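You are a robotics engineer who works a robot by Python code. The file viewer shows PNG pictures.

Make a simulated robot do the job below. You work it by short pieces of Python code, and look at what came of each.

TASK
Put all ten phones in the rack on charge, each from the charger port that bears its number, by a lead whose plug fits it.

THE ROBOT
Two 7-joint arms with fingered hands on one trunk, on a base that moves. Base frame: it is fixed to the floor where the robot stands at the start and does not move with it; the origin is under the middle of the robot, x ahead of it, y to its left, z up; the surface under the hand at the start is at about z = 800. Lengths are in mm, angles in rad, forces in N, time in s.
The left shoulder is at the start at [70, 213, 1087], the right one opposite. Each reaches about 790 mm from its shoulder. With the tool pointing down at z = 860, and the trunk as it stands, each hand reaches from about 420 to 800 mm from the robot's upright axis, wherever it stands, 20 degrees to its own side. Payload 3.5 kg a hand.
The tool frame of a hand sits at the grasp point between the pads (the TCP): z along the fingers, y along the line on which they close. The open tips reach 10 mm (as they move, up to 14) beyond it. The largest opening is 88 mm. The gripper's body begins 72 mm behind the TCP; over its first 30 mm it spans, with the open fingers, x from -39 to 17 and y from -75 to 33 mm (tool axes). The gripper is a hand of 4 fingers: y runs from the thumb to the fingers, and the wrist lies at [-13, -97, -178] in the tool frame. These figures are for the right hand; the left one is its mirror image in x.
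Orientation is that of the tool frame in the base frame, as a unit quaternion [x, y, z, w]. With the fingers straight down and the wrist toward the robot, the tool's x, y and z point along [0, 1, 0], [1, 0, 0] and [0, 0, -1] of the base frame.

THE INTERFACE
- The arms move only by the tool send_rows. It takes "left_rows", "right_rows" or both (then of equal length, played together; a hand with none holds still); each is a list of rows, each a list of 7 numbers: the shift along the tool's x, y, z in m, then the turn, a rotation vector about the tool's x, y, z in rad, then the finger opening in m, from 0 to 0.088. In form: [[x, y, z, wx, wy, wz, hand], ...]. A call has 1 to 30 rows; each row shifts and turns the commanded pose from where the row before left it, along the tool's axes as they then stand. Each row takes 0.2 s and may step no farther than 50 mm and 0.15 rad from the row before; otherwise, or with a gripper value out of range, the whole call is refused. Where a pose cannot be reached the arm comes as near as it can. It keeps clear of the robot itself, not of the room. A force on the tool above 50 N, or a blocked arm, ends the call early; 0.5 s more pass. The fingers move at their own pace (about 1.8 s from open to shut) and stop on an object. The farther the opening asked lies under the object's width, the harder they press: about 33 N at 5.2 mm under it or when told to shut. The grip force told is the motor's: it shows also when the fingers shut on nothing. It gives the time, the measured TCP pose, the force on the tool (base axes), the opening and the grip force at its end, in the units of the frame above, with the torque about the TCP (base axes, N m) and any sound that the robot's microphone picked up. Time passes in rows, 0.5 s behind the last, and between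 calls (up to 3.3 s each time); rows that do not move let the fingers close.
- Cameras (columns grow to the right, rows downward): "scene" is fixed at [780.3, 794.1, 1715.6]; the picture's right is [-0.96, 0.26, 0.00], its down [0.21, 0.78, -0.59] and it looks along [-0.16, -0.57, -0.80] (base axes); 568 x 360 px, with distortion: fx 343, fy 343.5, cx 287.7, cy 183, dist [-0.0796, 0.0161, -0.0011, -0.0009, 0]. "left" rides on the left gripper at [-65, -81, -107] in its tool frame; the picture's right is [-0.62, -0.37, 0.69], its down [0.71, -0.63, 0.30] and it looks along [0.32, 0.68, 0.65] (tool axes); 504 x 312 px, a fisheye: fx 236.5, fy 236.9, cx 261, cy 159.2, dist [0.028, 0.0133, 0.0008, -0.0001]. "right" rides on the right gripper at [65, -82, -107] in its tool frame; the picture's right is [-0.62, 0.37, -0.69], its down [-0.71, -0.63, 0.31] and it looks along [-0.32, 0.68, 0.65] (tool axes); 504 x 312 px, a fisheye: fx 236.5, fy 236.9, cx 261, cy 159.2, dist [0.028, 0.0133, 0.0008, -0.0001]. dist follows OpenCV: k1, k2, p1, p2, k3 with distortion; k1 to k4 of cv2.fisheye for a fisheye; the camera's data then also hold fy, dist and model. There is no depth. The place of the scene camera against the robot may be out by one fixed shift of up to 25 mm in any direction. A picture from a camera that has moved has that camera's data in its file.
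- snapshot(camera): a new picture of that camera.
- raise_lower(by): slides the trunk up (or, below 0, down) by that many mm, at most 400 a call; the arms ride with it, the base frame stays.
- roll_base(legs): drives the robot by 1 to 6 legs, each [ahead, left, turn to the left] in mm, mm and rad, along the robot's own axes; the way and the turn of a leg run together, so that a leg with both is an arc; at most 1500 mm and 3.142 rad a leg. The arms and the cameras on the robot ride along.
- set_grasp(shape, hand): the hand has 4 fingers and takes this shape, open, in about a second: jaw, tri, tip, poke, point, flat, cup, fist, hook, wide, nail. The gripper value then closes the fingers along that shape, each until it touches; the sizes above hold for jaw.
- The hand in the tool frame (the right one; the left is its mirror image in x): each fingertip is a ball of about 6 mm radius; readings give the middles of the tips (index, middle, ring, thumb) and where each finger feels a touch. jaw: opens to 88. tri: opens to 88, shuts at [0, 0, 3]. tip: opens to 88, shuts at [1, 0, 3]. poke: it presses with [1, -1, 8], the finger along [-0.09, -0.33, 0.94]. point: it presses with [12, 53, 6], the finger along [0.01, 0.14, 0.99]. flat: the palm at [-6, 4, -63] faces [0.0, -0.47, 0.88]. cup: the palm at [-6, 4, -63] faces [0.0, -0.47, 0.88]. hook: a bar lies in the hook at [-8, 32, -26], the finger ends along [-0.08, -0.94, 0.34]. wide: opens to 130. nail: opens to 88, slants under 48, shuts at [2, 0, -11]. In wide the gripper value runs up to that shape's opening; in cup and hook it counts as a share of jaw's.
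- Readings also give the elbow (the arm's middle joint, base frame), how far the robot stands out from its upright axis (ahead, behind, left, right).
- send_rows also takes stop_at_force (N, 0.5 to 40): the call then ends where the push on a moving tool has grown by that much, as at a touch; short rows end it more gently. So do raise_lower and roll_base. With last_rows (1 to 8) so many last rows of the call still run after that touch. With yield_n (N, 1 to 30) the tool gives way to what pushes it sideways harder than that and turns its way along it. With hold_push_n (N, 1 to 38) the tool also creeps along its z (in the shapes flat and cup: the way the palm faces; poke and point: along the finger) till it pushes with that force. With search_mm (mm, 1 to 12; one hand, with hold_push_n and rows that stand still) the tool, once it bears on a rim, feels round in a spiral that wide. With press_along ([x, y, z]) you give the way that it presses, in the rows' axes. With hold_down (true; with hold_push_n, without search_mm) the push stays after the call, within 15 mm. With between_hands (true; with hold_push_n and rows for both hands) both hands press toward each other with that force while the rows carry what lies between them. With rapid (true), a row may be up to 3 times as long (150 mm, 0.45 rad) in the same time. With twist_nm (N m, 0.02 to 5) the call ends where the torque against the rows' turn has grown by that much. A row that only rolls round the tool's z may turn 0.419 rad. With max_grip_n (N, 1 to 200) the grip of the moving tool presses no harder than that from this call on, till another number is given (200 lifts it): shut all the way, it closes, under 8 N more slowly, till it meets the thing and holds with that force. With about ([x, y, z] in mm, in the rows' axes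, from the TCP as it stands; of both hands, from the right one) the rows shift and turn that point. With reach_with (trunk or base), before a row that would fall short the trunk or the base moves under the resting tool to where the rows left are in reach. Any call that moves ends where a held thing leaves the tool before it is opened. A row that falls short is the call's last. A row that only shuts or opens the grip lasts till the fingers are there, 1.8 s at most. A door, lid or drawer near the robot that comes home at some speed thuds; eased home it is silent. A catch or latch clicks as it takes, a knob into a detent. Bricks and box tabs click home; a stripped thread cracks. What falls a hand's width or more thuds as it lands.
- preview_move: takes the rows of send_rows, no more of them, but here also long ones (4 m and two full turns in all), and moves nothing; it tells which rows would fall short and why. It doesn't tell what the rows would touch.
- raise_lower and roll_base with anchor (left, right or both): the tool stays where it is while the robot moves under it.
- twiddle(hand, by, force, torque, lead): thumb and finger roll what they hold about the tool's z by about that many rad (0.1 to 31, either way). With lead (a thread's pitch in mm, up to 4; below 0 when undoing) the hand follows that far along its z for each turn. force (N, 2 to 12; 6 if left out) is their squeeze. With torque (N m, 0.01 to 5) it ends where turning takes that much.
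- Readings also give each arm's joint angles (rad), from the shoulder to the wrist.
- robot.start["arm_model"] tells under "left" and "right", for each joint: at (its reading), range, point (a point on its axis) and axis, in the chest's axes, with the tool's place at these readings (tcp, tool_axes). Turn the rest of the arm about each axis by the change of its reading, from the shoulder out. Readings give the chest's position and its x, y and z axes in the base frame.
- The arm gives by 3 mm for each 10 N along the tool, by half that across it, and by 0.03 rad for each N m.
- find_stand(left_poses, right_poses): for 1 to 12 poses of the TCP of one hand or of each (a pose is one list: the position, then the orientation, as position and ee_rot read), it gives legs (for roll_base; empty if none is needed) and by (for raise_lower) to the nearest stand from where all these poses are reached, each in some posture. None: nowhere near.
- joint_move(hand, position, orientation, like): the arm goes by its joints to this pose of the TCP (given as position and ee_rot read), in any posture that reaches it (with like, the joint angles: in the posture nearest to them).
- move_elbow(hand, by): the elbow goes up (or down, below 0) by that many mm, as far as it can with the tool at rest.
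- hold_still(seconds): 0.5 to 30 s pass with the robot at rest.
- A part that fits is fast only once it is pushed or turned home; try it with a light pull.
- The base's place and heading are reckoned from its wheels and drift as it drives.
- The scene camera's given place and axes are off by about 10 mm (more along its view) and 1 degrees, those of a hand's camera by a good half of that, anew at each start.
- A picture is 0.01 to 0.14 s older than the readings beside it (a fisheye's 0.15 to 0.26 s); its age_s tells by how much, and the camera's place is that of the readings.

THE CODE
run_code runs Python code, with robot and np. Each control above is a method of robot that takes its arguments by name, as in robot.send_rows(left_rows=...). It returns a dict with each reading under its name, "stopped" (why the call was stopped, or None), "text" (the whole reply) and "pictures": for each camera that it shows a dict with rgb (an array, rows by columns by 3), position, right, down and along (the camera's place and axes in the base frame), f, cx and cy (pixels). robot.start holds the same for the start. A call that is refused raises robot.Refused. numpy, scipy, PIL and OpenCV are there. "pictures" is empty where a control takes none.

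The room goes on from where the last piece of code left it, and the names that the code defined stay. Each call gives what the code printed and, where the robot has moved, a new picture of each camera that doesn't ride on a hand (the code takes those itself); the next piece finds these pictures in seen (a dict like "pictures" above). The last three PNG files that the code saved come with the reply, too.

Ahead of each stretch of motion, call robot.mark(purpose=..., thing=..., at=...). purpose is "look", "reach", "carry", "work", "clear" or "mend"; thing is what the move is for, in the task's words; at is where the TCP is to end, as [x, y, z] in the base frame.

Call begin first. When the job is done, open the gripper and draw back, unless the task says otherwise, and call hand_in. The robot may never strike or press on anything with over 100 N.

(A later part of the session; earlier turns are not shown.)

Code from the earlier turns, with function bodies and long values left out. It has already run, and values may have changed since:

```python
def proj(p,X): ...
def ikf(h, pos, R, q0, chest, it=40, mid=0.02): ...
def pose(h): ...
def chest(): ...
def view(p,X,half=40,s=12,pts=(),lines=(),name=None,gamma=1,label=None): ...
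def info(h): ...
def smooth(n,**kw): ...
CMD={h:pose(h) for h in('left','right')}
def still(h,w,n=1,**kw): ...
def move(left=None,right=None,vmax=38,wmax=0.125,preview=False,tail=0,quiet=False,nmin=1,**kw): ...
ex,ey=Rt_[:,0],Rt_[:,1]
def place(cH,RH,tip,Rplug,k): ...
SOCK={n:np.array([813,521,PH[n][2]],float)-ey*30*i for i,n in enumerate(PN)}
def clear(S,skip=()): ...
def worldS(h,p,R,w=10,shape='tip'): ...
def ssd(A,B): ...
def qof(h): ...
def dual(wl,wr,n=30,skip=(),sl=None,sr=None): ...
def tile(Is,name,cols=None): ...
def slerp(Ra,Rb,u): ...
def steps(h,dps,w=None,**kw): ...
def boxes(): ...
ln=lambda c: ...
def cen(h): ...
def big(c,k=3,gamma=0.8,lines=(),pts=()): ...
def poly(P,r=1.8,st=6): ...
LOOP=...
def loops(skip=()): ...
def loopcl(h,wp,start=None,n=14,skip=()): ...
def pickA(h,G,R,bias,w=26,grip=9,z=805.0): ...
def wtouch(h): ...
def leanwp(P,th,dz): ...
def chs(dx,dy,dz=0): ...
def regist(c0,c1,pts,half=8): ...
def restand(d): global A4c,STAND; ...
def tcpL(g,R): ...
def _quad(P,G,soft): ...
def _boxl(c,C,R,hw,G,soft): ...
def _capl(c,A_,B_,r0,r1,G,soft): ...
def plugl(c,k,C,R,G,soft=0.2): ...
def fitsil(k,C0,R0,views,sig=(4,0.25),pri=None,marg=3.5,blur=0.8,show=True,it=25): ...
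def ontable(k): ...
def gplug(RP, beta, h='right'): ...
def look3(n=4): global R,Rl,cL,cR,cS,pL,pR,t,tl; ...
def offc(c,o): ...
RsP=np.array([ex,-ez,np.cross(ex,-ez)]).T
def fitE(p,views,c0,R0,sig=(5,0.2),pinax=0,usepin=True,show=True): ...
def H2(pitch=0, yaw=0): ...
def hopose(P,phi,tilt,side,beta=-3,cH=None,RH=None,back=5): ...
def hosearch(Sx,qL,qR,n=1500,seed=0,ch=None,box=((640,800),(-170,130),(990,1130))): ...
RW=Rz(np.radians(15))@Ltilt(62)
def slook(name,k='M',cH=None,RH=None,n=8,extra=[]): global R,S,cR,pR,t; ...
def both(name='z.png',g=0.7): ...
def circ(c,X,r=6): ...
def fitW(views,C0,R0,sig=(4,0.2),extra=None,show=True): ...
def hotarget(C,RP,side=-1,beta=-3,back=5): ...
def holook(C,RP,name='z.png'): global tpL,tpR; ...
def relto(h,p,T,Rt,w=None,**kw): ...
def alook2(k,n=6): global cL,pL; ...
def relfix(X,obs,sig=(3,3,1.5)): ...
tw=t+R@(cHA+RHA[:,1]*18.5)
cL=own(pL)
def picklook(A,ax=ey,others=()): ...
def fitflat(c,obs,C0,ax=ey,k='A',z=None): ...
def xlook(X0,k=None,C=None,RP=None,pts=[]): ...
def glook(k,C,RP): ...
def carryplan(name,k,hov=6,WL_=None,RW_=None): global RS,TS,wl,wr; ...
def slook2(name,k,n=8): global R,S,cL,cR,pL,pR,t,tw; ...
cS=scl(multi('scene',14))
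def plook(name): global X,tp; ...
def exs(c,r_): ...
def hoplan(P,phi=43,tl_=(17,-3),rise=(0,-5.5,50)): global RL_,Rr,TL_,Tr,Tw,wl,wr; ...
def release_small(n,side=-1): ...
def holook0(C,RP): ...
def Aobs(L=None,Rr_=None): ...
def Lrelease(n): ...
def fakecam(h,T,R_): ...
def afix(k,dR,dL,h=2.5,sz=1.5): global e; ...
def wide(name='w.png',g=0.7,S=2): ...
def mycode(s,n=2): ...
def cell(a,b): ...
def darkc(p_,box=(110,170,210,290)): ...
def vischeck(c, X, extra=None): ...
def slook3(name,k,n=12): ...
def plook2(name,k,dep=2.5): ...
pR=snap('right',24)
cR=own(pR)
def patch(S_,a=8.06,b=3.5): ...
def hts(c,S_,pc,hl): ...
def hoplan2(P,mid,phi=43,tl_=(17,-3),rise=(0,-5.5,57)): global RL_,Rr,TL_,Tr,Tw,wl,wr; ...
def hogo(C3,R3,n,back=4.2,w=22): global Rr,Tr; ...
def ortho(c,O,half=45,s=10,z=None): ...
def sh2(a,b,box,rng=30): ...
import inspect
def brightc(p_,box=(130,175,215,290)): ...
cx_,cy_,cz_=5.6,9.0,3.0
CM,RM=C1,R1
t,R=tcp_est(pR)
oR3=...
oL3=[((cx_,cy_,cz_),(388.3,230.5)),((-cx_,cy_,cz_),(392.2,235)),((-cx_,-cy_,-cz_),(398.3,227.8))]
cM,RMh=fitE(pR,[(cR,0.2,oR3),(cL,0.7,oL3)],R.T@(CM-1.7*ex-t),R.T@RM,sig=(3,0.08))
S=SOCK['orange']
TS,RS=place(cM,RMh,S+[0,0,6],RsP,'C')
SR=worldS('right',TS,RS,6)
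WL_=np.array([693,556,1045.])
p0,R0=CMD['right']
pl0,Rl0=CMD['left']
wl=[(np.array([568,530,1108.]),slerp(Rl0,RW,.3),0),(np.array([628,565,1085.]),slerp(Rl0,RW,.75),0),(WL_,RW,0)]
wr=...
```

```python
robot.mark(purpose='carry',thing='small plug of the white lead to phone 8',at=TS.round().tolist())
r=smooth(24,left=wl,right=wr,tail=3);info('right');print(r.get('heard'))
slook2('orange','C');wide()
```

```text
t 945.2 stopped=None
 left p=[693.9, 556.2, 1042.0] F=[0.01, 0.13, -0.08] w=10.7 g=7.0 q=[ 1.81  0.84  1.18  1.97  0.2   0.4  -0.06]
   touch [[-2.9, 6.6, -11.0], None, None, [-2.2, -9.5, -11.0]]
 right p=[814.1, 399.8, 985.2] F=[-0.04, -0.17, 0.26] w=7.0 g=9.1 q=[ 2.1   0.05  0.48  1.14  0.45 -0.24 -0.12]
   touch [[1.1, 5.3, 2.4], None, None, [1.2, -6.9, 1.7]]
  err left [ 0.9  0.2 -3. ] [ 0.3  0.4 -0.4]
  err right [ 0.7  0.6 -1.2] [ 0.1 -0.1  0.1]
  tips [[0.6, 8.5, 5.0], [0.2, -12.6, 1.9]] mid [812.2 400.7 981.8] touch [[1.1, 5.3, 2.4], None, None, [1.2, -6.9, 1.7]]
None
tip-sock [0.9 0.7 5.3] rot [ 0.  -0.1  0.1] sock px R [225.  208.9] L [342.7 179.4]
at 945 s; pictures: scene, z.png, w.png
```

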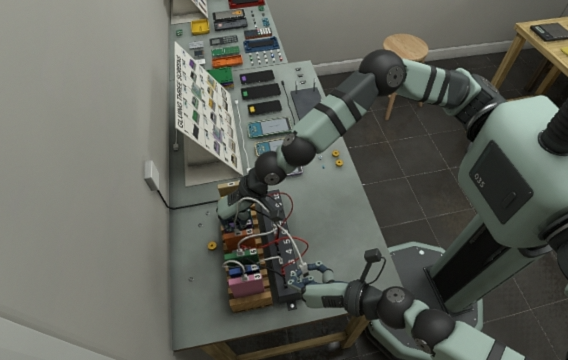

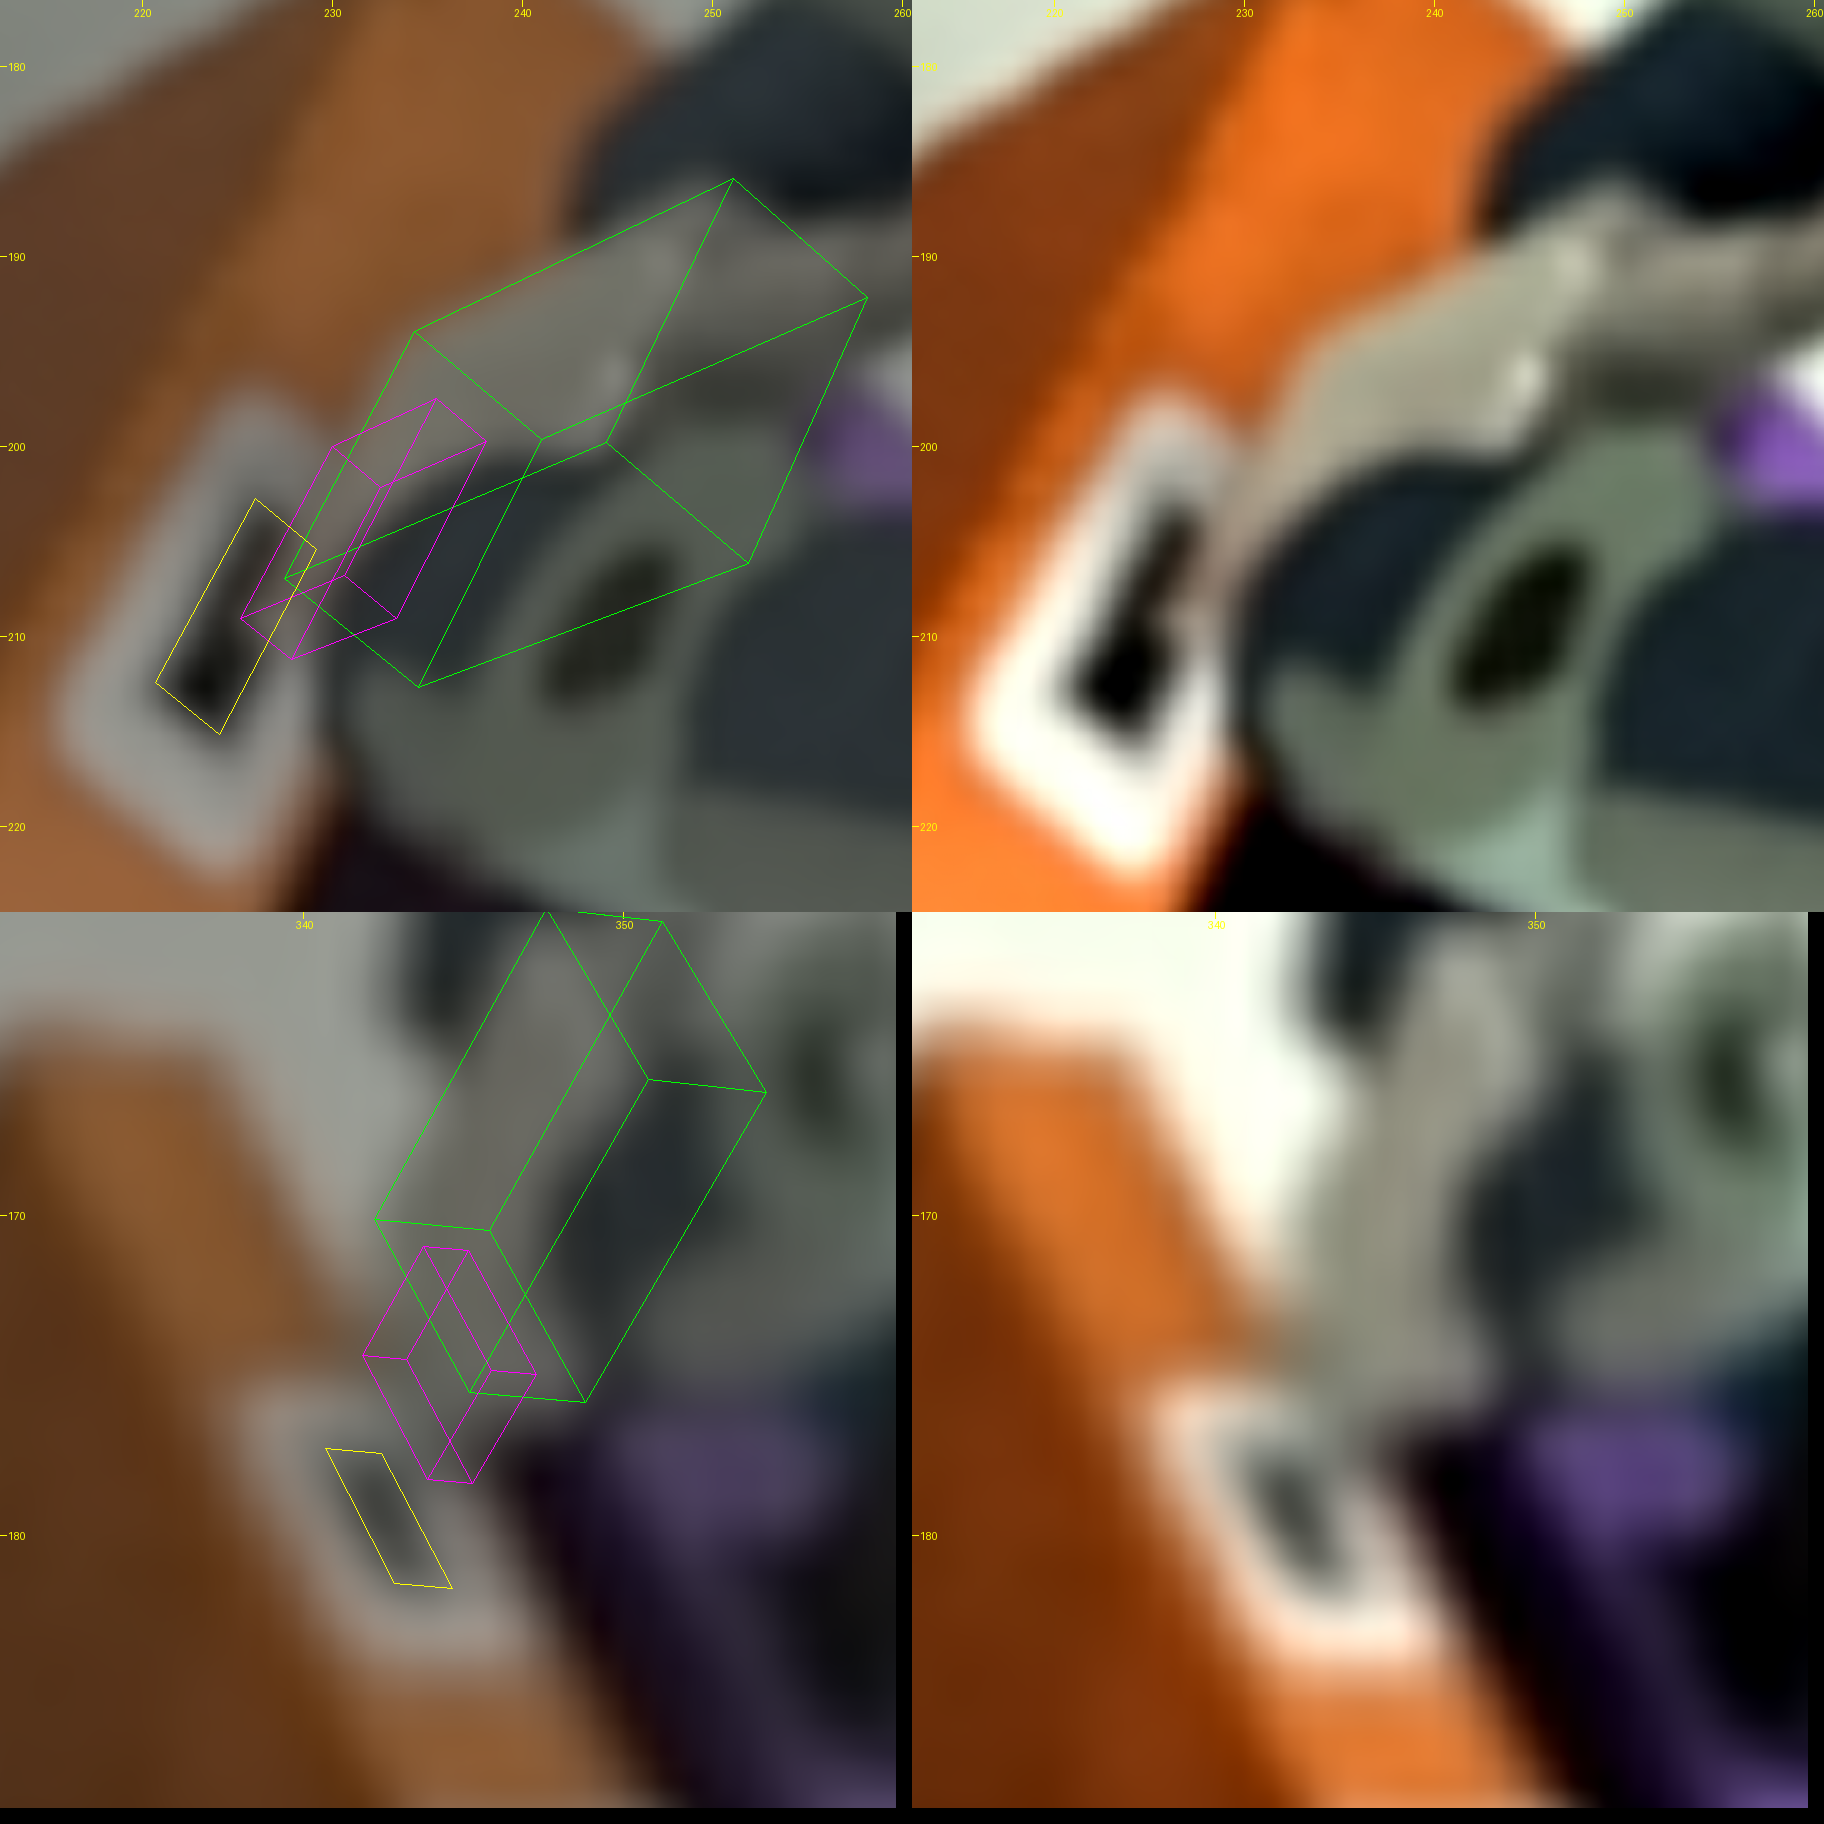

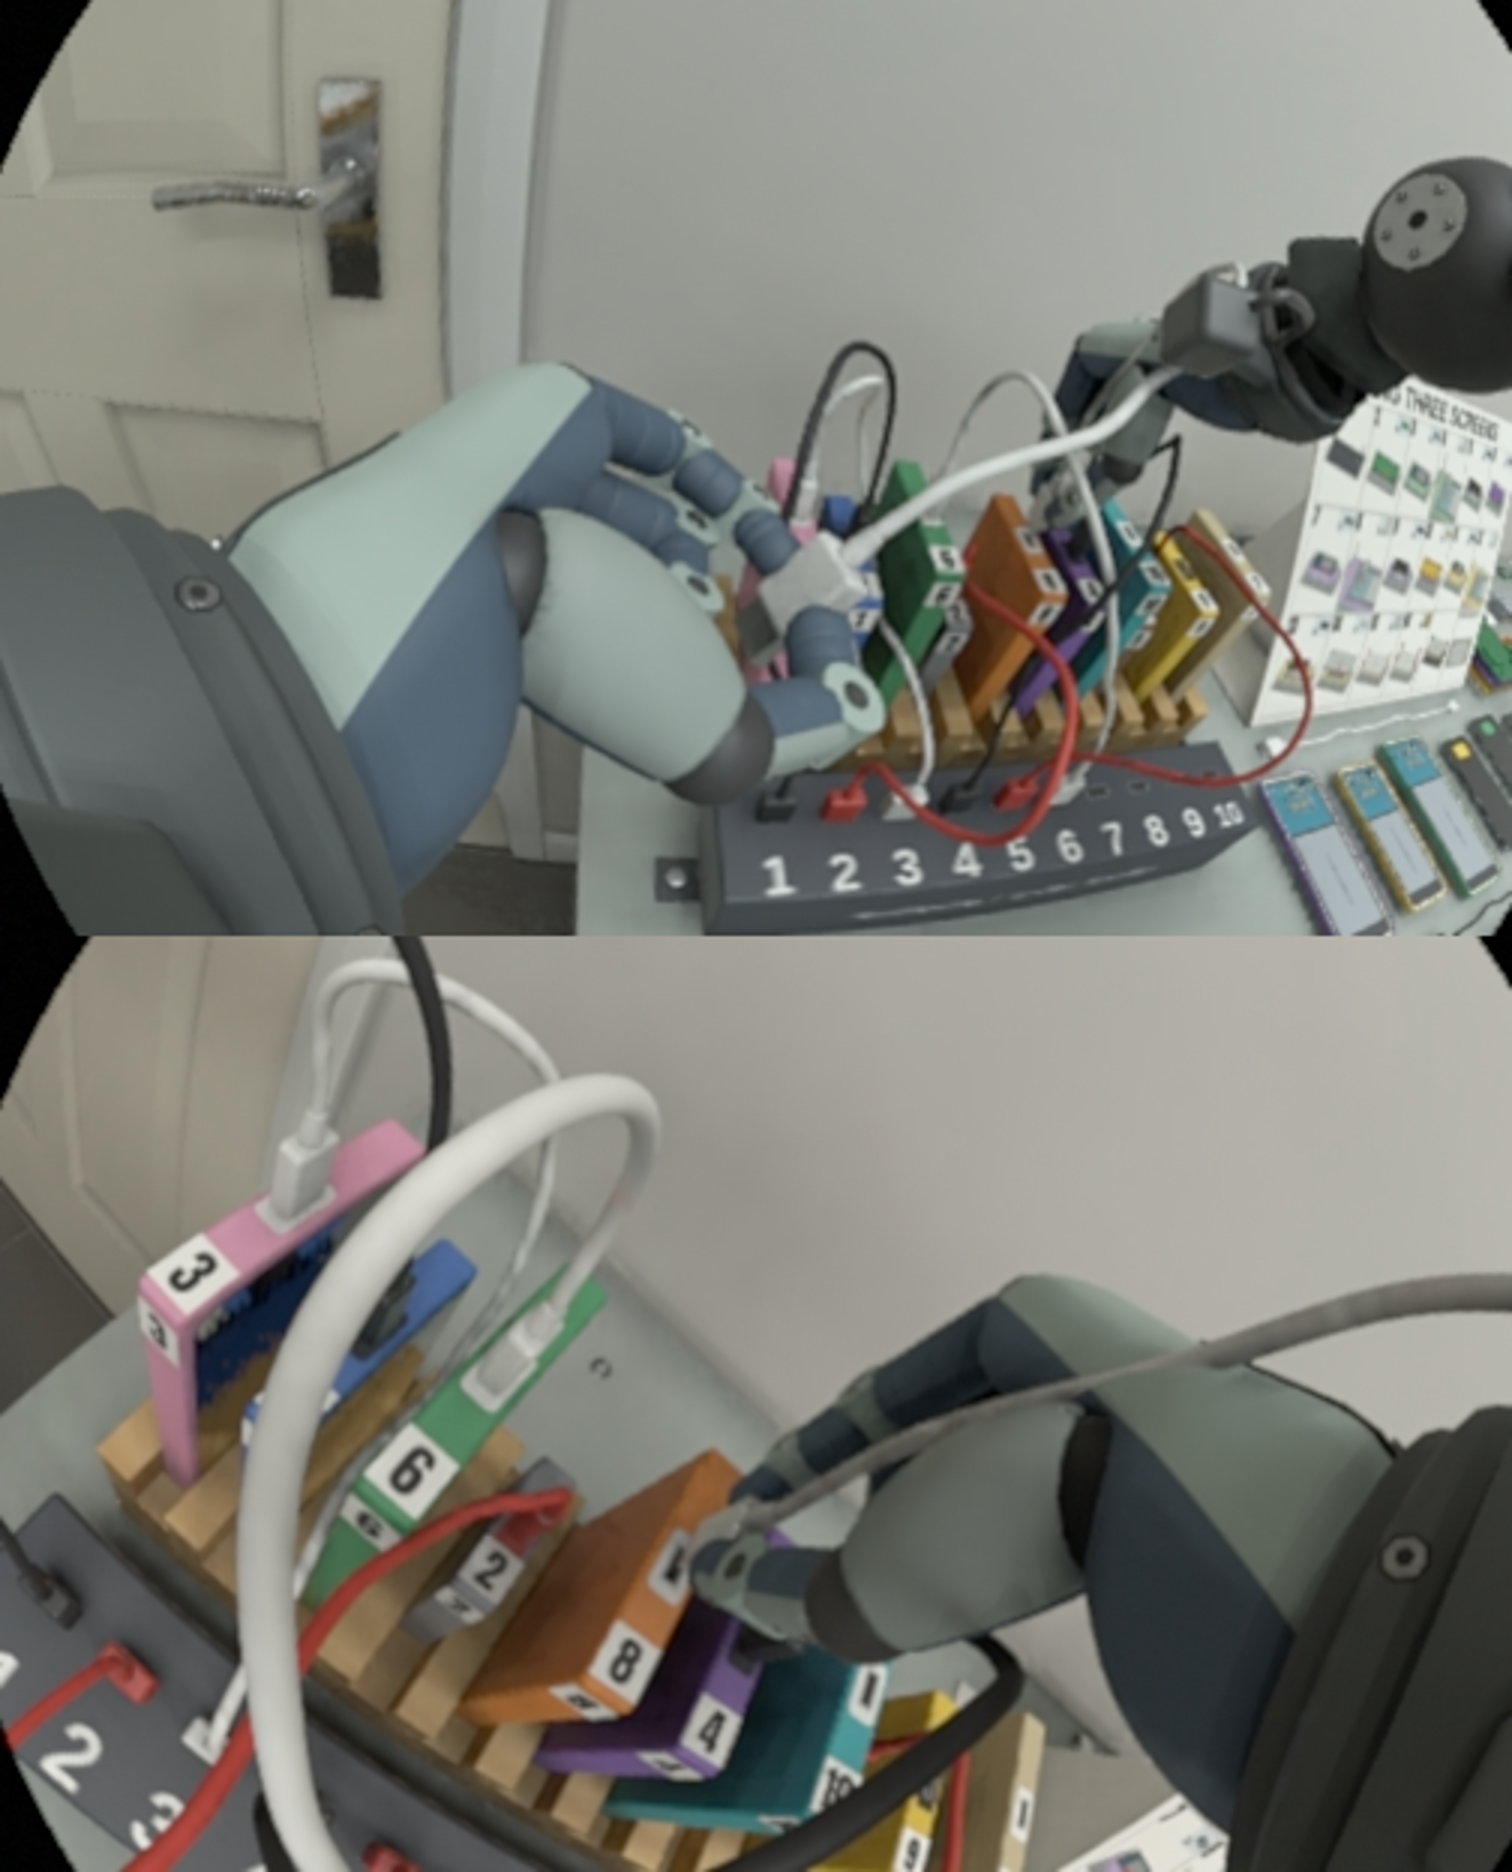

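```python
tile([view(cS,(265,215),45,20,gamma=0.7)],'s.png',1)
d=relfix(S+[0,0,3],[(cR,(-0.9,-0.1),0.4),(cL,(0.2,0.4),0.5)],sig=(3,3,1.0));e=tw-S+d;print(e)
robot.mark(purpose='work',thing='small plug into phone 8',at=(TS-[0,0,13]).round().tolist())
r=steps('right',[[-e[0]/2,-e[1]/2,-1.5],[-e[0]/2,-e[1]/2,-(e[2]-1.3)+1.5],[0,0,0],[0,0,0],[0,0,0]],0);slook2('orange','C',12)
```

```text
fix [-0.5  0.6  0.1] sd [0.6 0.5 0.8] res [ 0.1  0.3 -0.8 -0.4]
[0.45 1.28 5.37]
t 946.3 stopped=None
 right p=[814.9, 397.9, 982.2] F=[-0.08, 0.02, 0.01] w=7.0 g=9.0 q=[ 2.1   0.06  0.48  1.14  0.45 -0.24 -0.12]
   touch [[1.0, 4.1, 2.9], None, None, [1.1, -6.9, 1.8]]
  tips [[0.6, 8.5, 5.0], [0.2, -12.6, 1.9]] mid [813.  398.8 978.8] touch [[1.0, 4.1, 2.9], None, None, [1.1, -6.9, 1.8]]
tip-sock [ 1.5 -1.   1.2] rot [ 0.  -0.1  0. ] sock px R [226.2 206.8] L [342.6 179.5]
at 946 s; pictures: scene, s.png, z.png
```

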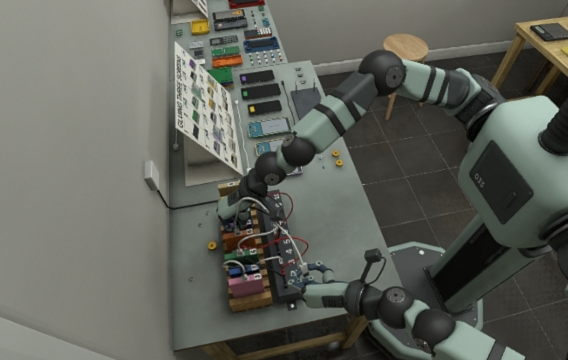

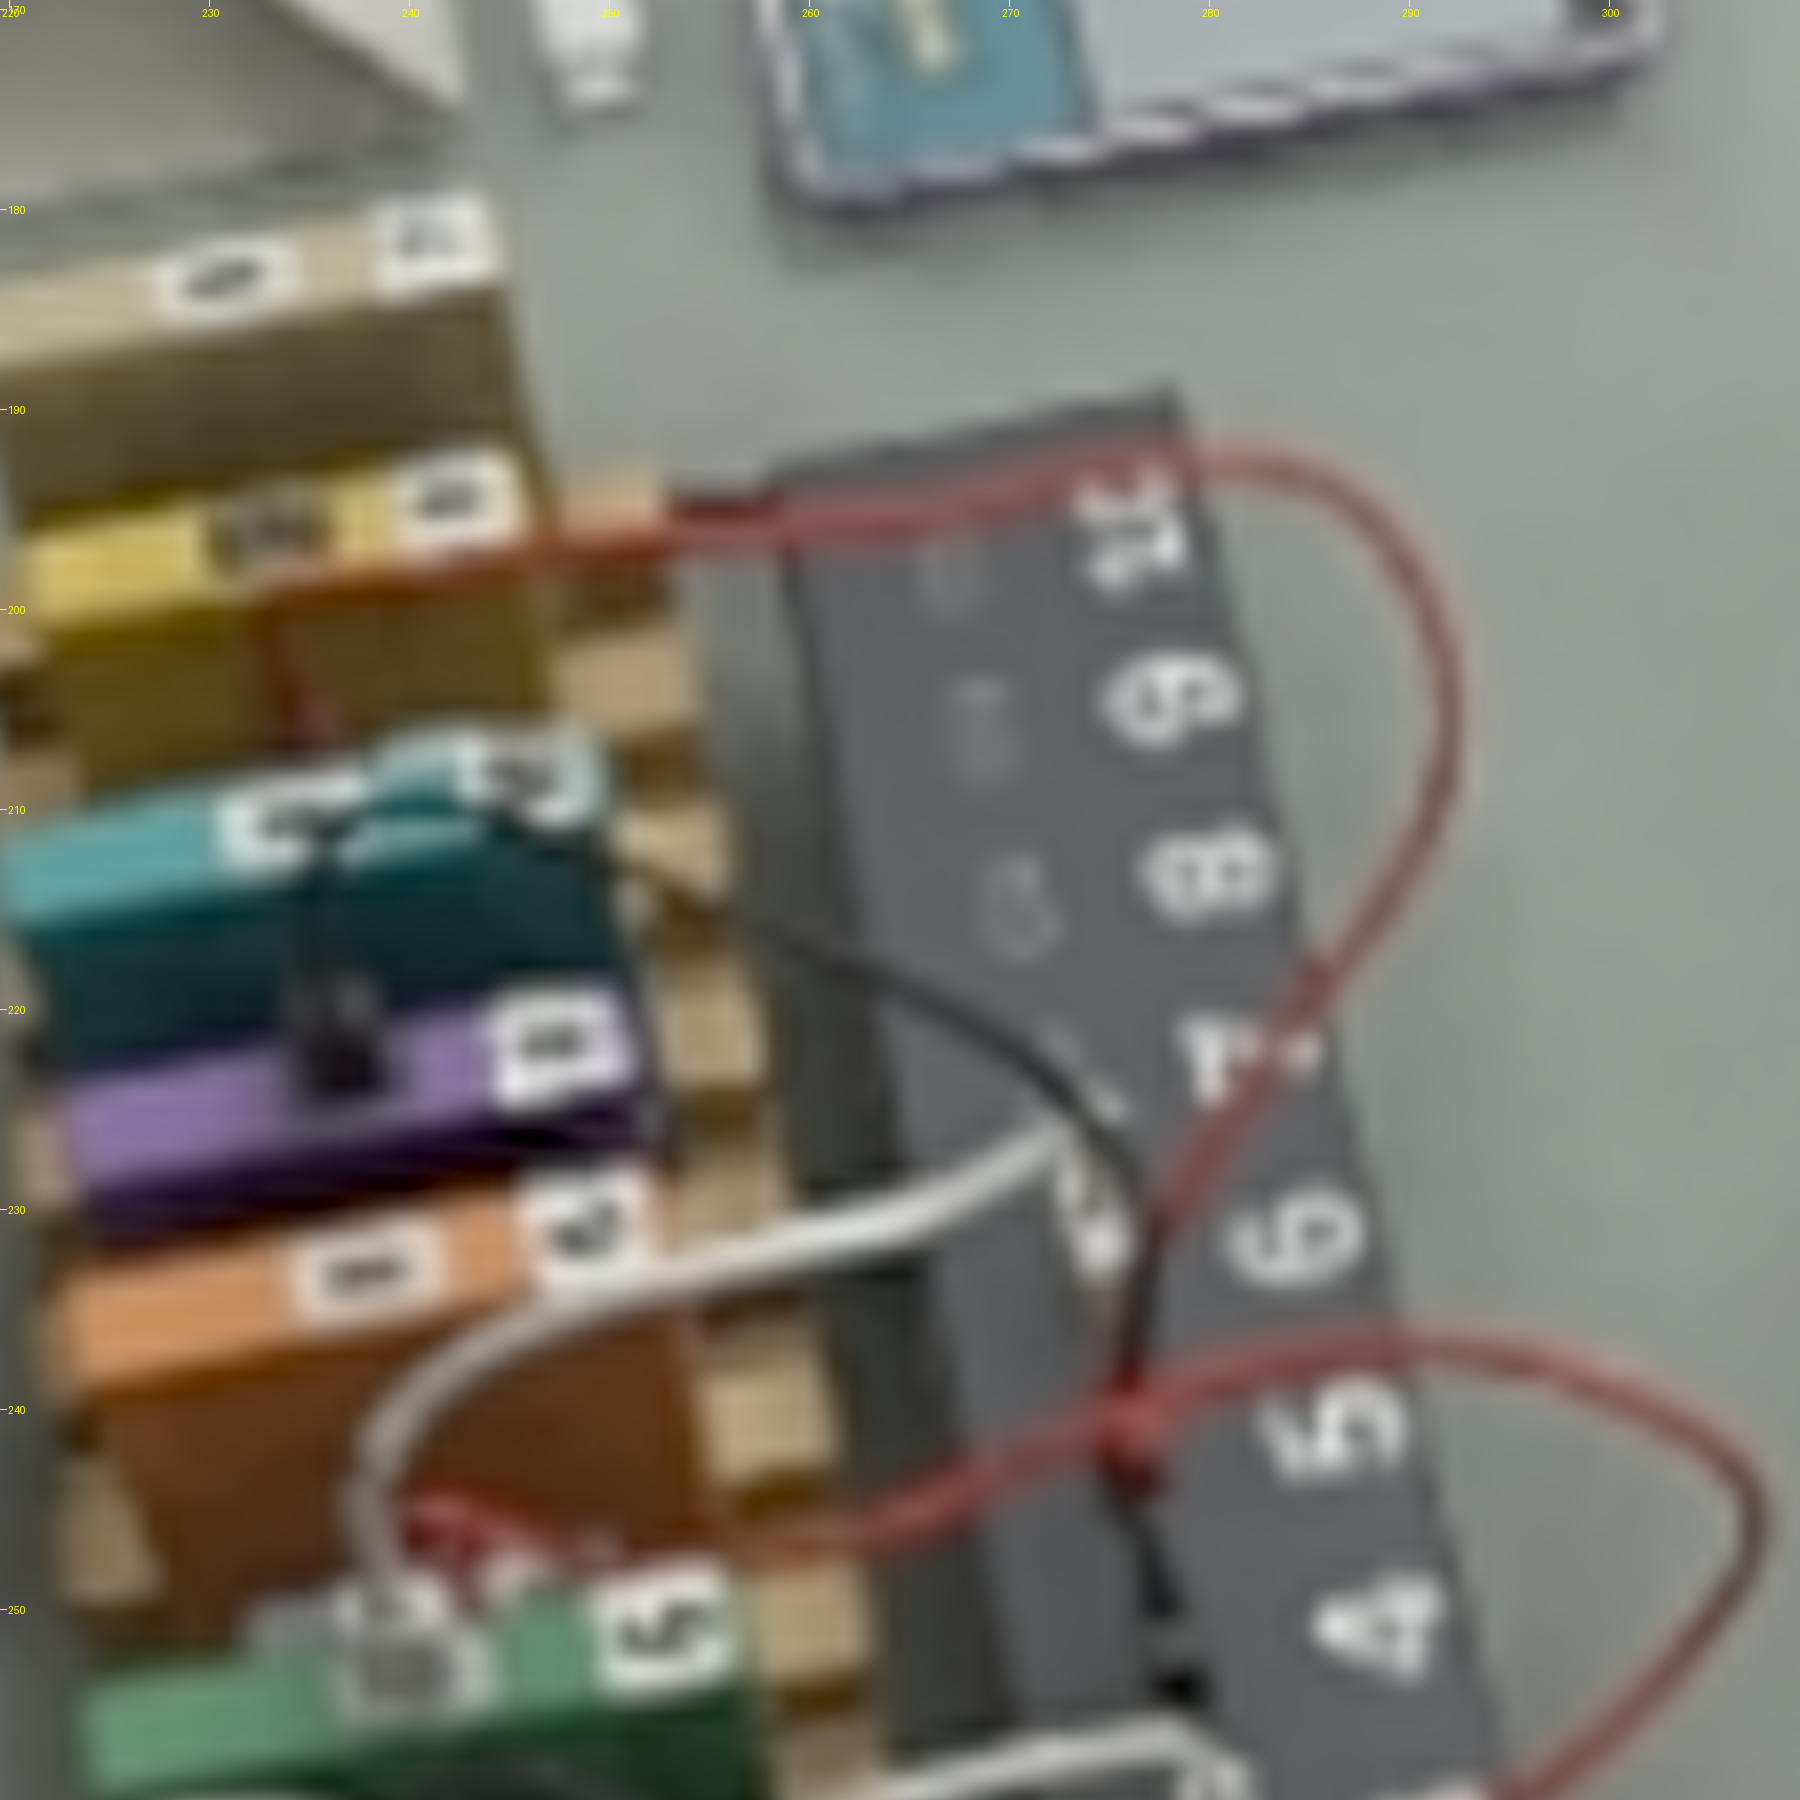

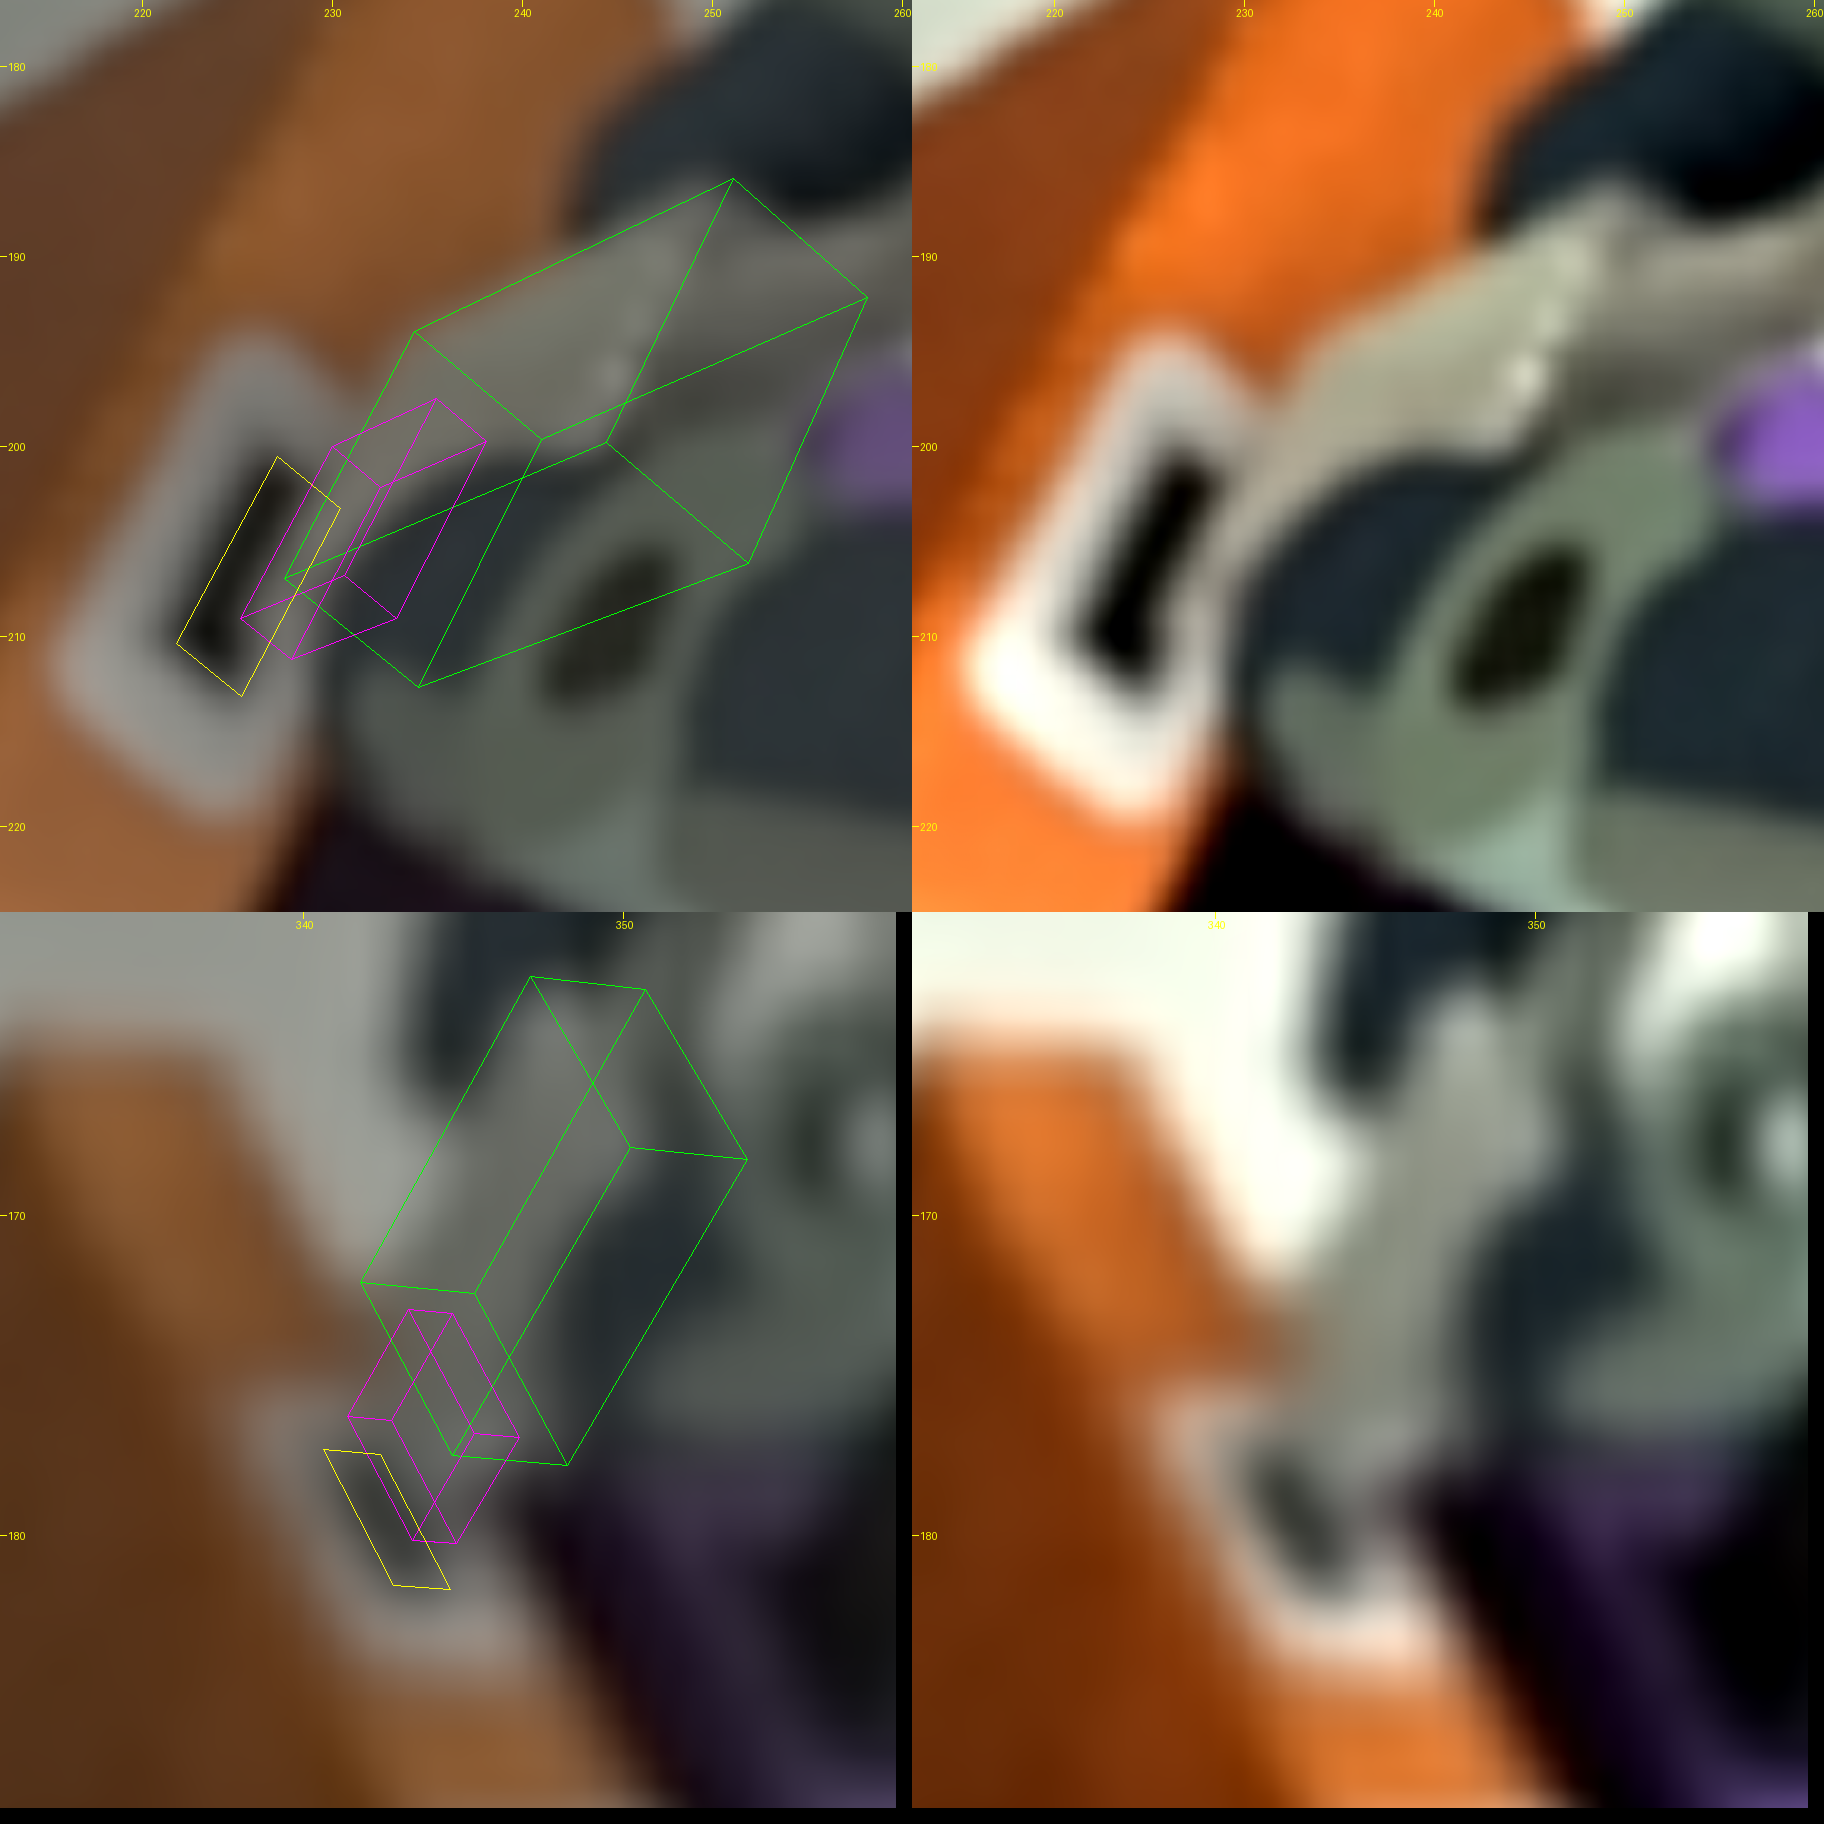

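```python
d=relfix(S+[0,0,3],[(cR,(0.1,0.5),0.4),(cL,(0.6,0.3),0.5)],sig=(3,3,1.2));e=tw-S+d;print(e)
for c in (cR,cL): print(np.stack([proj(c,S+e_)-proj(c,S) for e_ in np.eye(3)],1))
print(CMD['right'][0],t,pose('right')[0])
```

```text
fix [-0.4 -0.2  0.2] sd [0.7 0.5 0.9] res [ 0.1  0.3 -0.7 -0.4]
[ 1.03 -1.18  1.31]
[[ 0.54 -1.08  0.79]
 [-1.13 -0.83 -0.34]]
[[-0.26 -0.55  0.29]
 [-0.47 -0.02 -0.49]]
[812.97 397.96 982.37] [814.83 398.25 981.59] [814.9 397.9 982.2]
at 946 s; pictures: none, as the robot has not moved
```

```python
r=steps('right',[[-0.5,0.6,-0.5],[-0.4,0.5,-0.6],[0,0,0],[0,0,0],[0,0,0]],0);slook2('orange','C',12)
```

```text
t 947.4 stopped=None
 right p=[812.5, 397.9, 980.8] F=[0.52, -0.23, 1.3] w=7.0 g=9.1 q=[ 2.1   0.06  0.48  1.15  0.45 -0.23 -0.12]
   touch [[0.8, 4.9, 3.6], None, None, [0.5, -6.6, 1.7]]
  tips [[0.6, 8.5, 5.0], [1.1, -11.9, 1.9]] mid [811.  399.2 977.4] touch [[0.8, 4.9, 3.6], None, None, [0.5, -6.6, 1.7]]
tip-sock [-0.6 -0.8  1.1] rot [ 0.1 -0.1  0. ] sock px R [227.5 204.6] L [342.6 179.6]
at 947 s; pictures: scene, z.png
```

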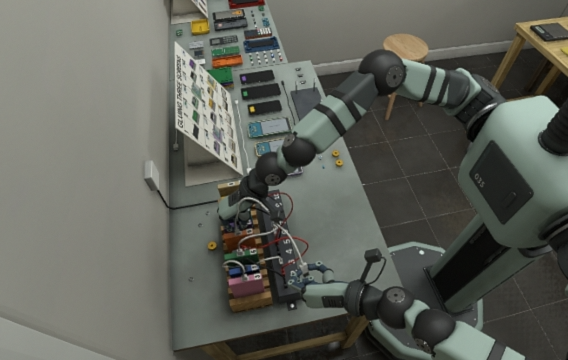

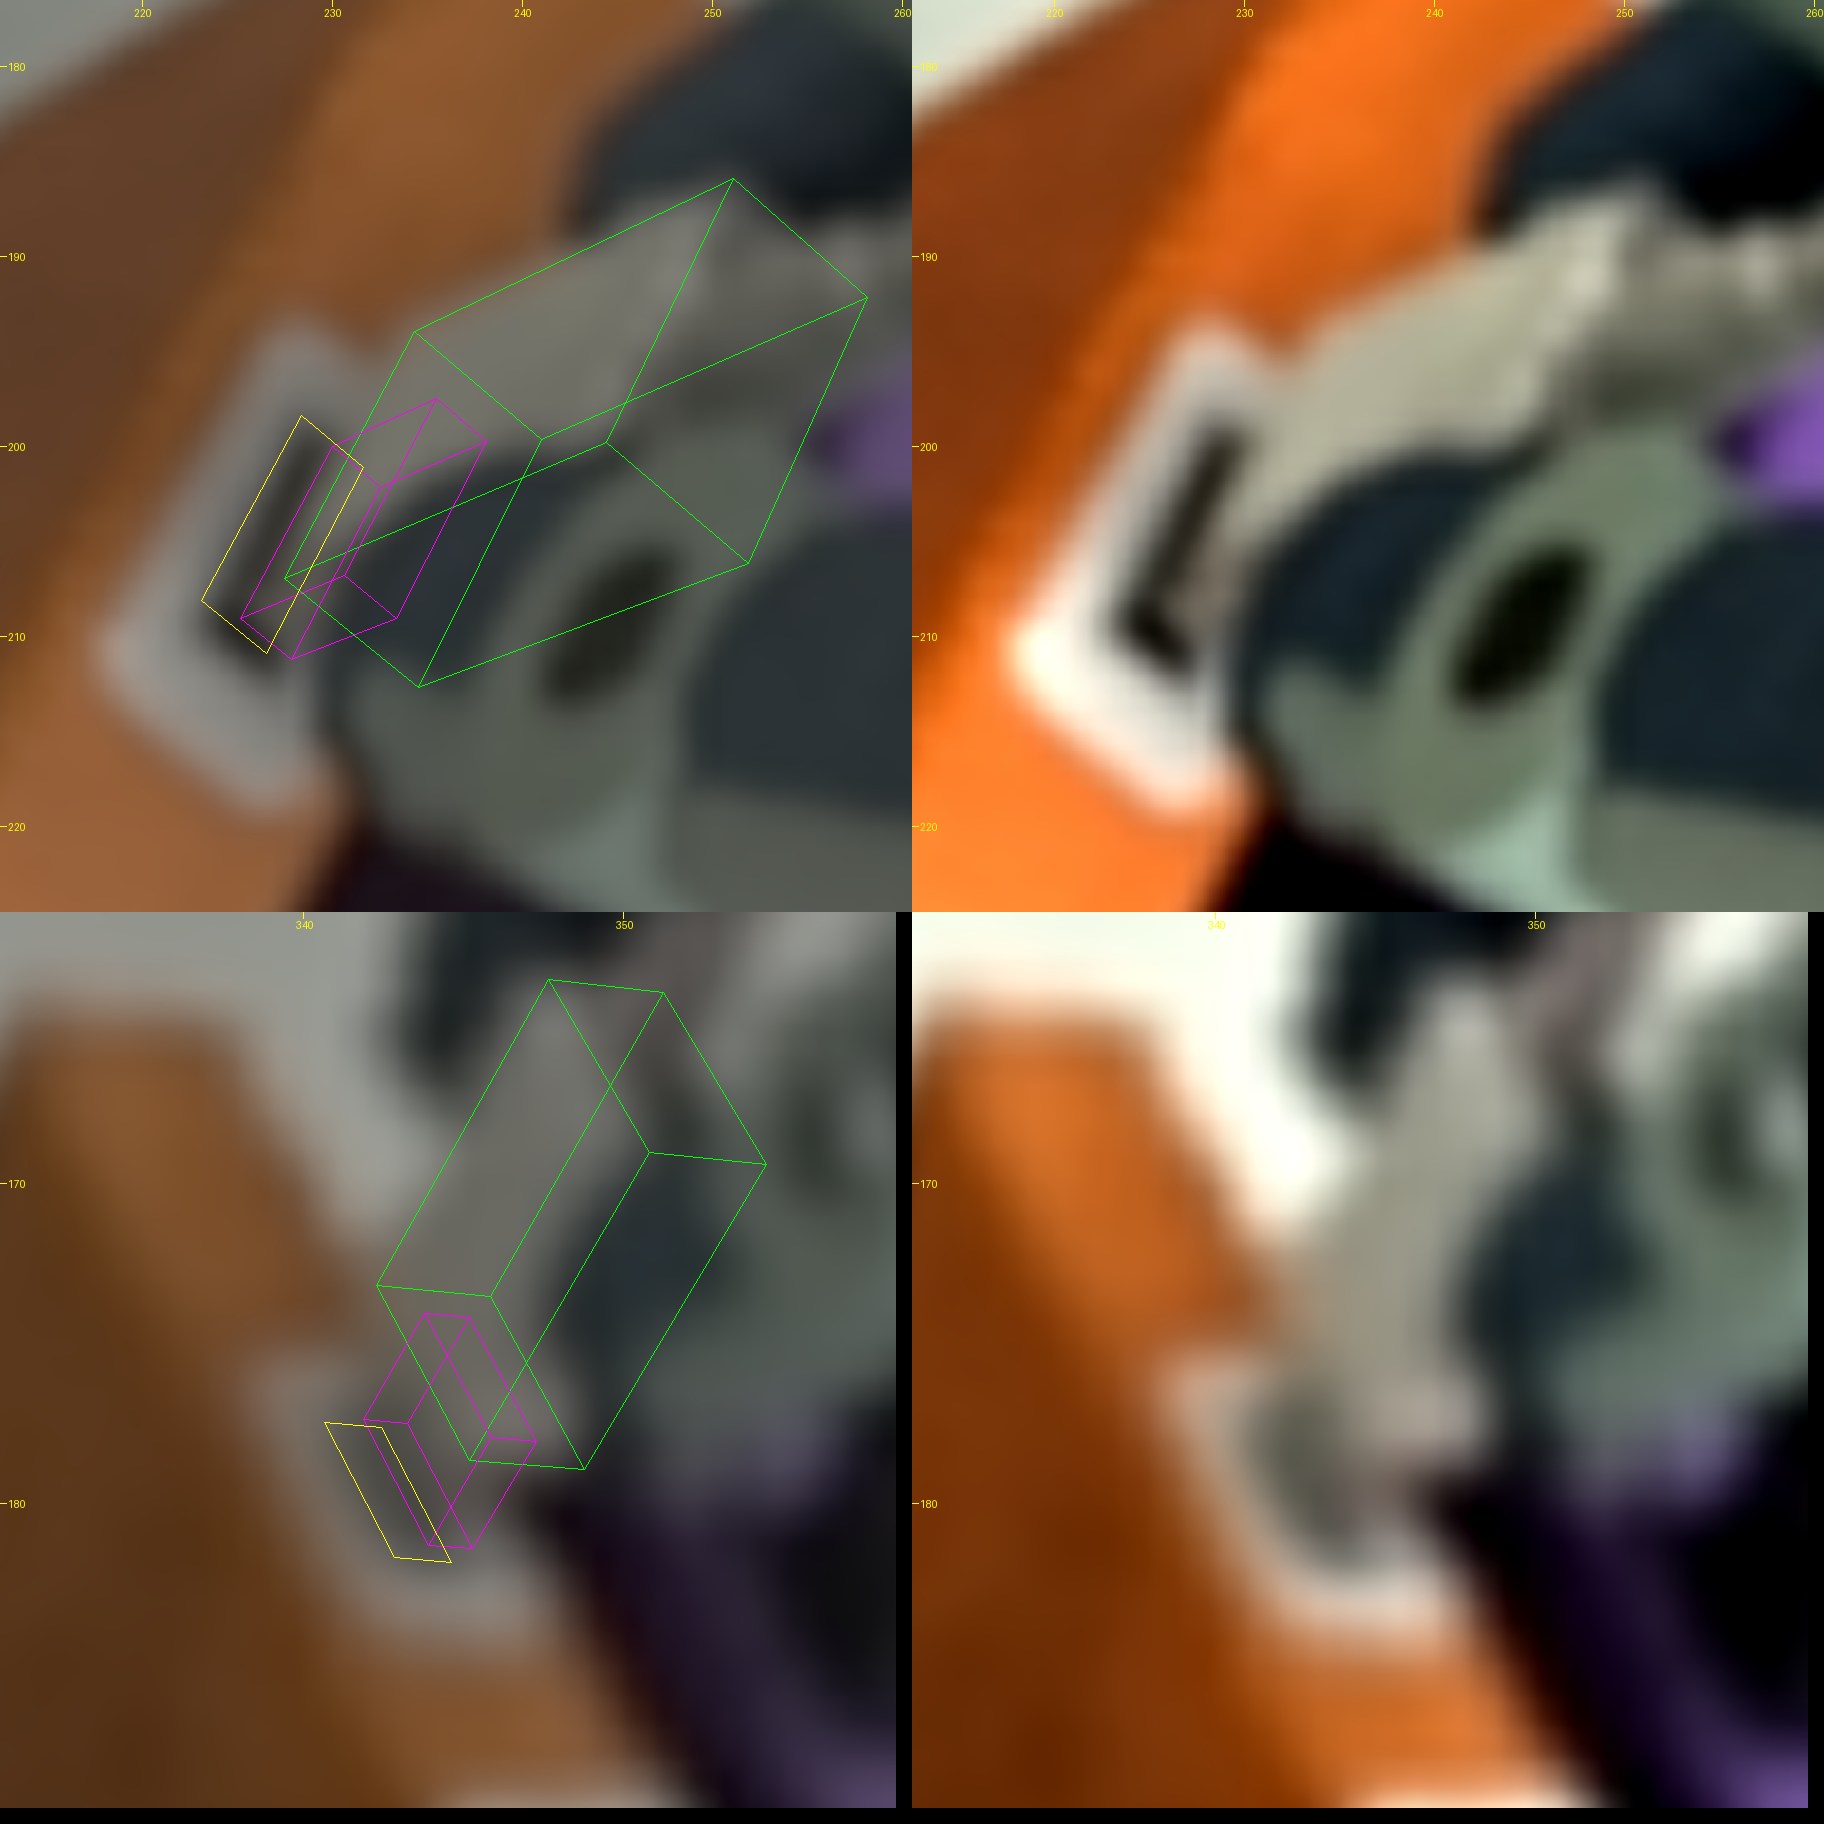

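```python
r=steps('right',[[0,0.3,-1.2]]+[[0,0,-1.5]]*4,0,stop_at_force=3.0,max_grip_n=10);print(r.get('heard'));r=still('right',0,2);slook2('orange','C',12);print(r['right_contact_force'])
```

```text
t 948.9 stopped=stopped in row 5 (right hand): the force on the tool changed by as much as was asked; the commanded pose now lies on the row's line, as far along as the tool got
 right p=[812.1, 399.9, 979.4] F=[0.9, -0.3, 0.0] w=7.3 g=10.1 q=[ 2.09  0.05  0.48  1.15  0.45 -0.23 -0.12]
   touch [[1.3, 5.4, 3.0], None, None, [0.1, -6.6, 1.5]]
  tips [[1.4, 7.7, 3.0], [-0.5, -11.4, 2.2]] mid [810.4 400.7 976.8] touch [[1.3, 5.4, 3.0], None, None, [0.1, -6.6, 1.5]]
None
tip-sock [-0.9  0.8 -0.8] rot [ 0.1 -0.1  0.1] sock px R [230.9 205. ] L [342.6 179.7]
[-0.1, -0.5, 0.2]
at 950 s; pictures: scene, z.png
```

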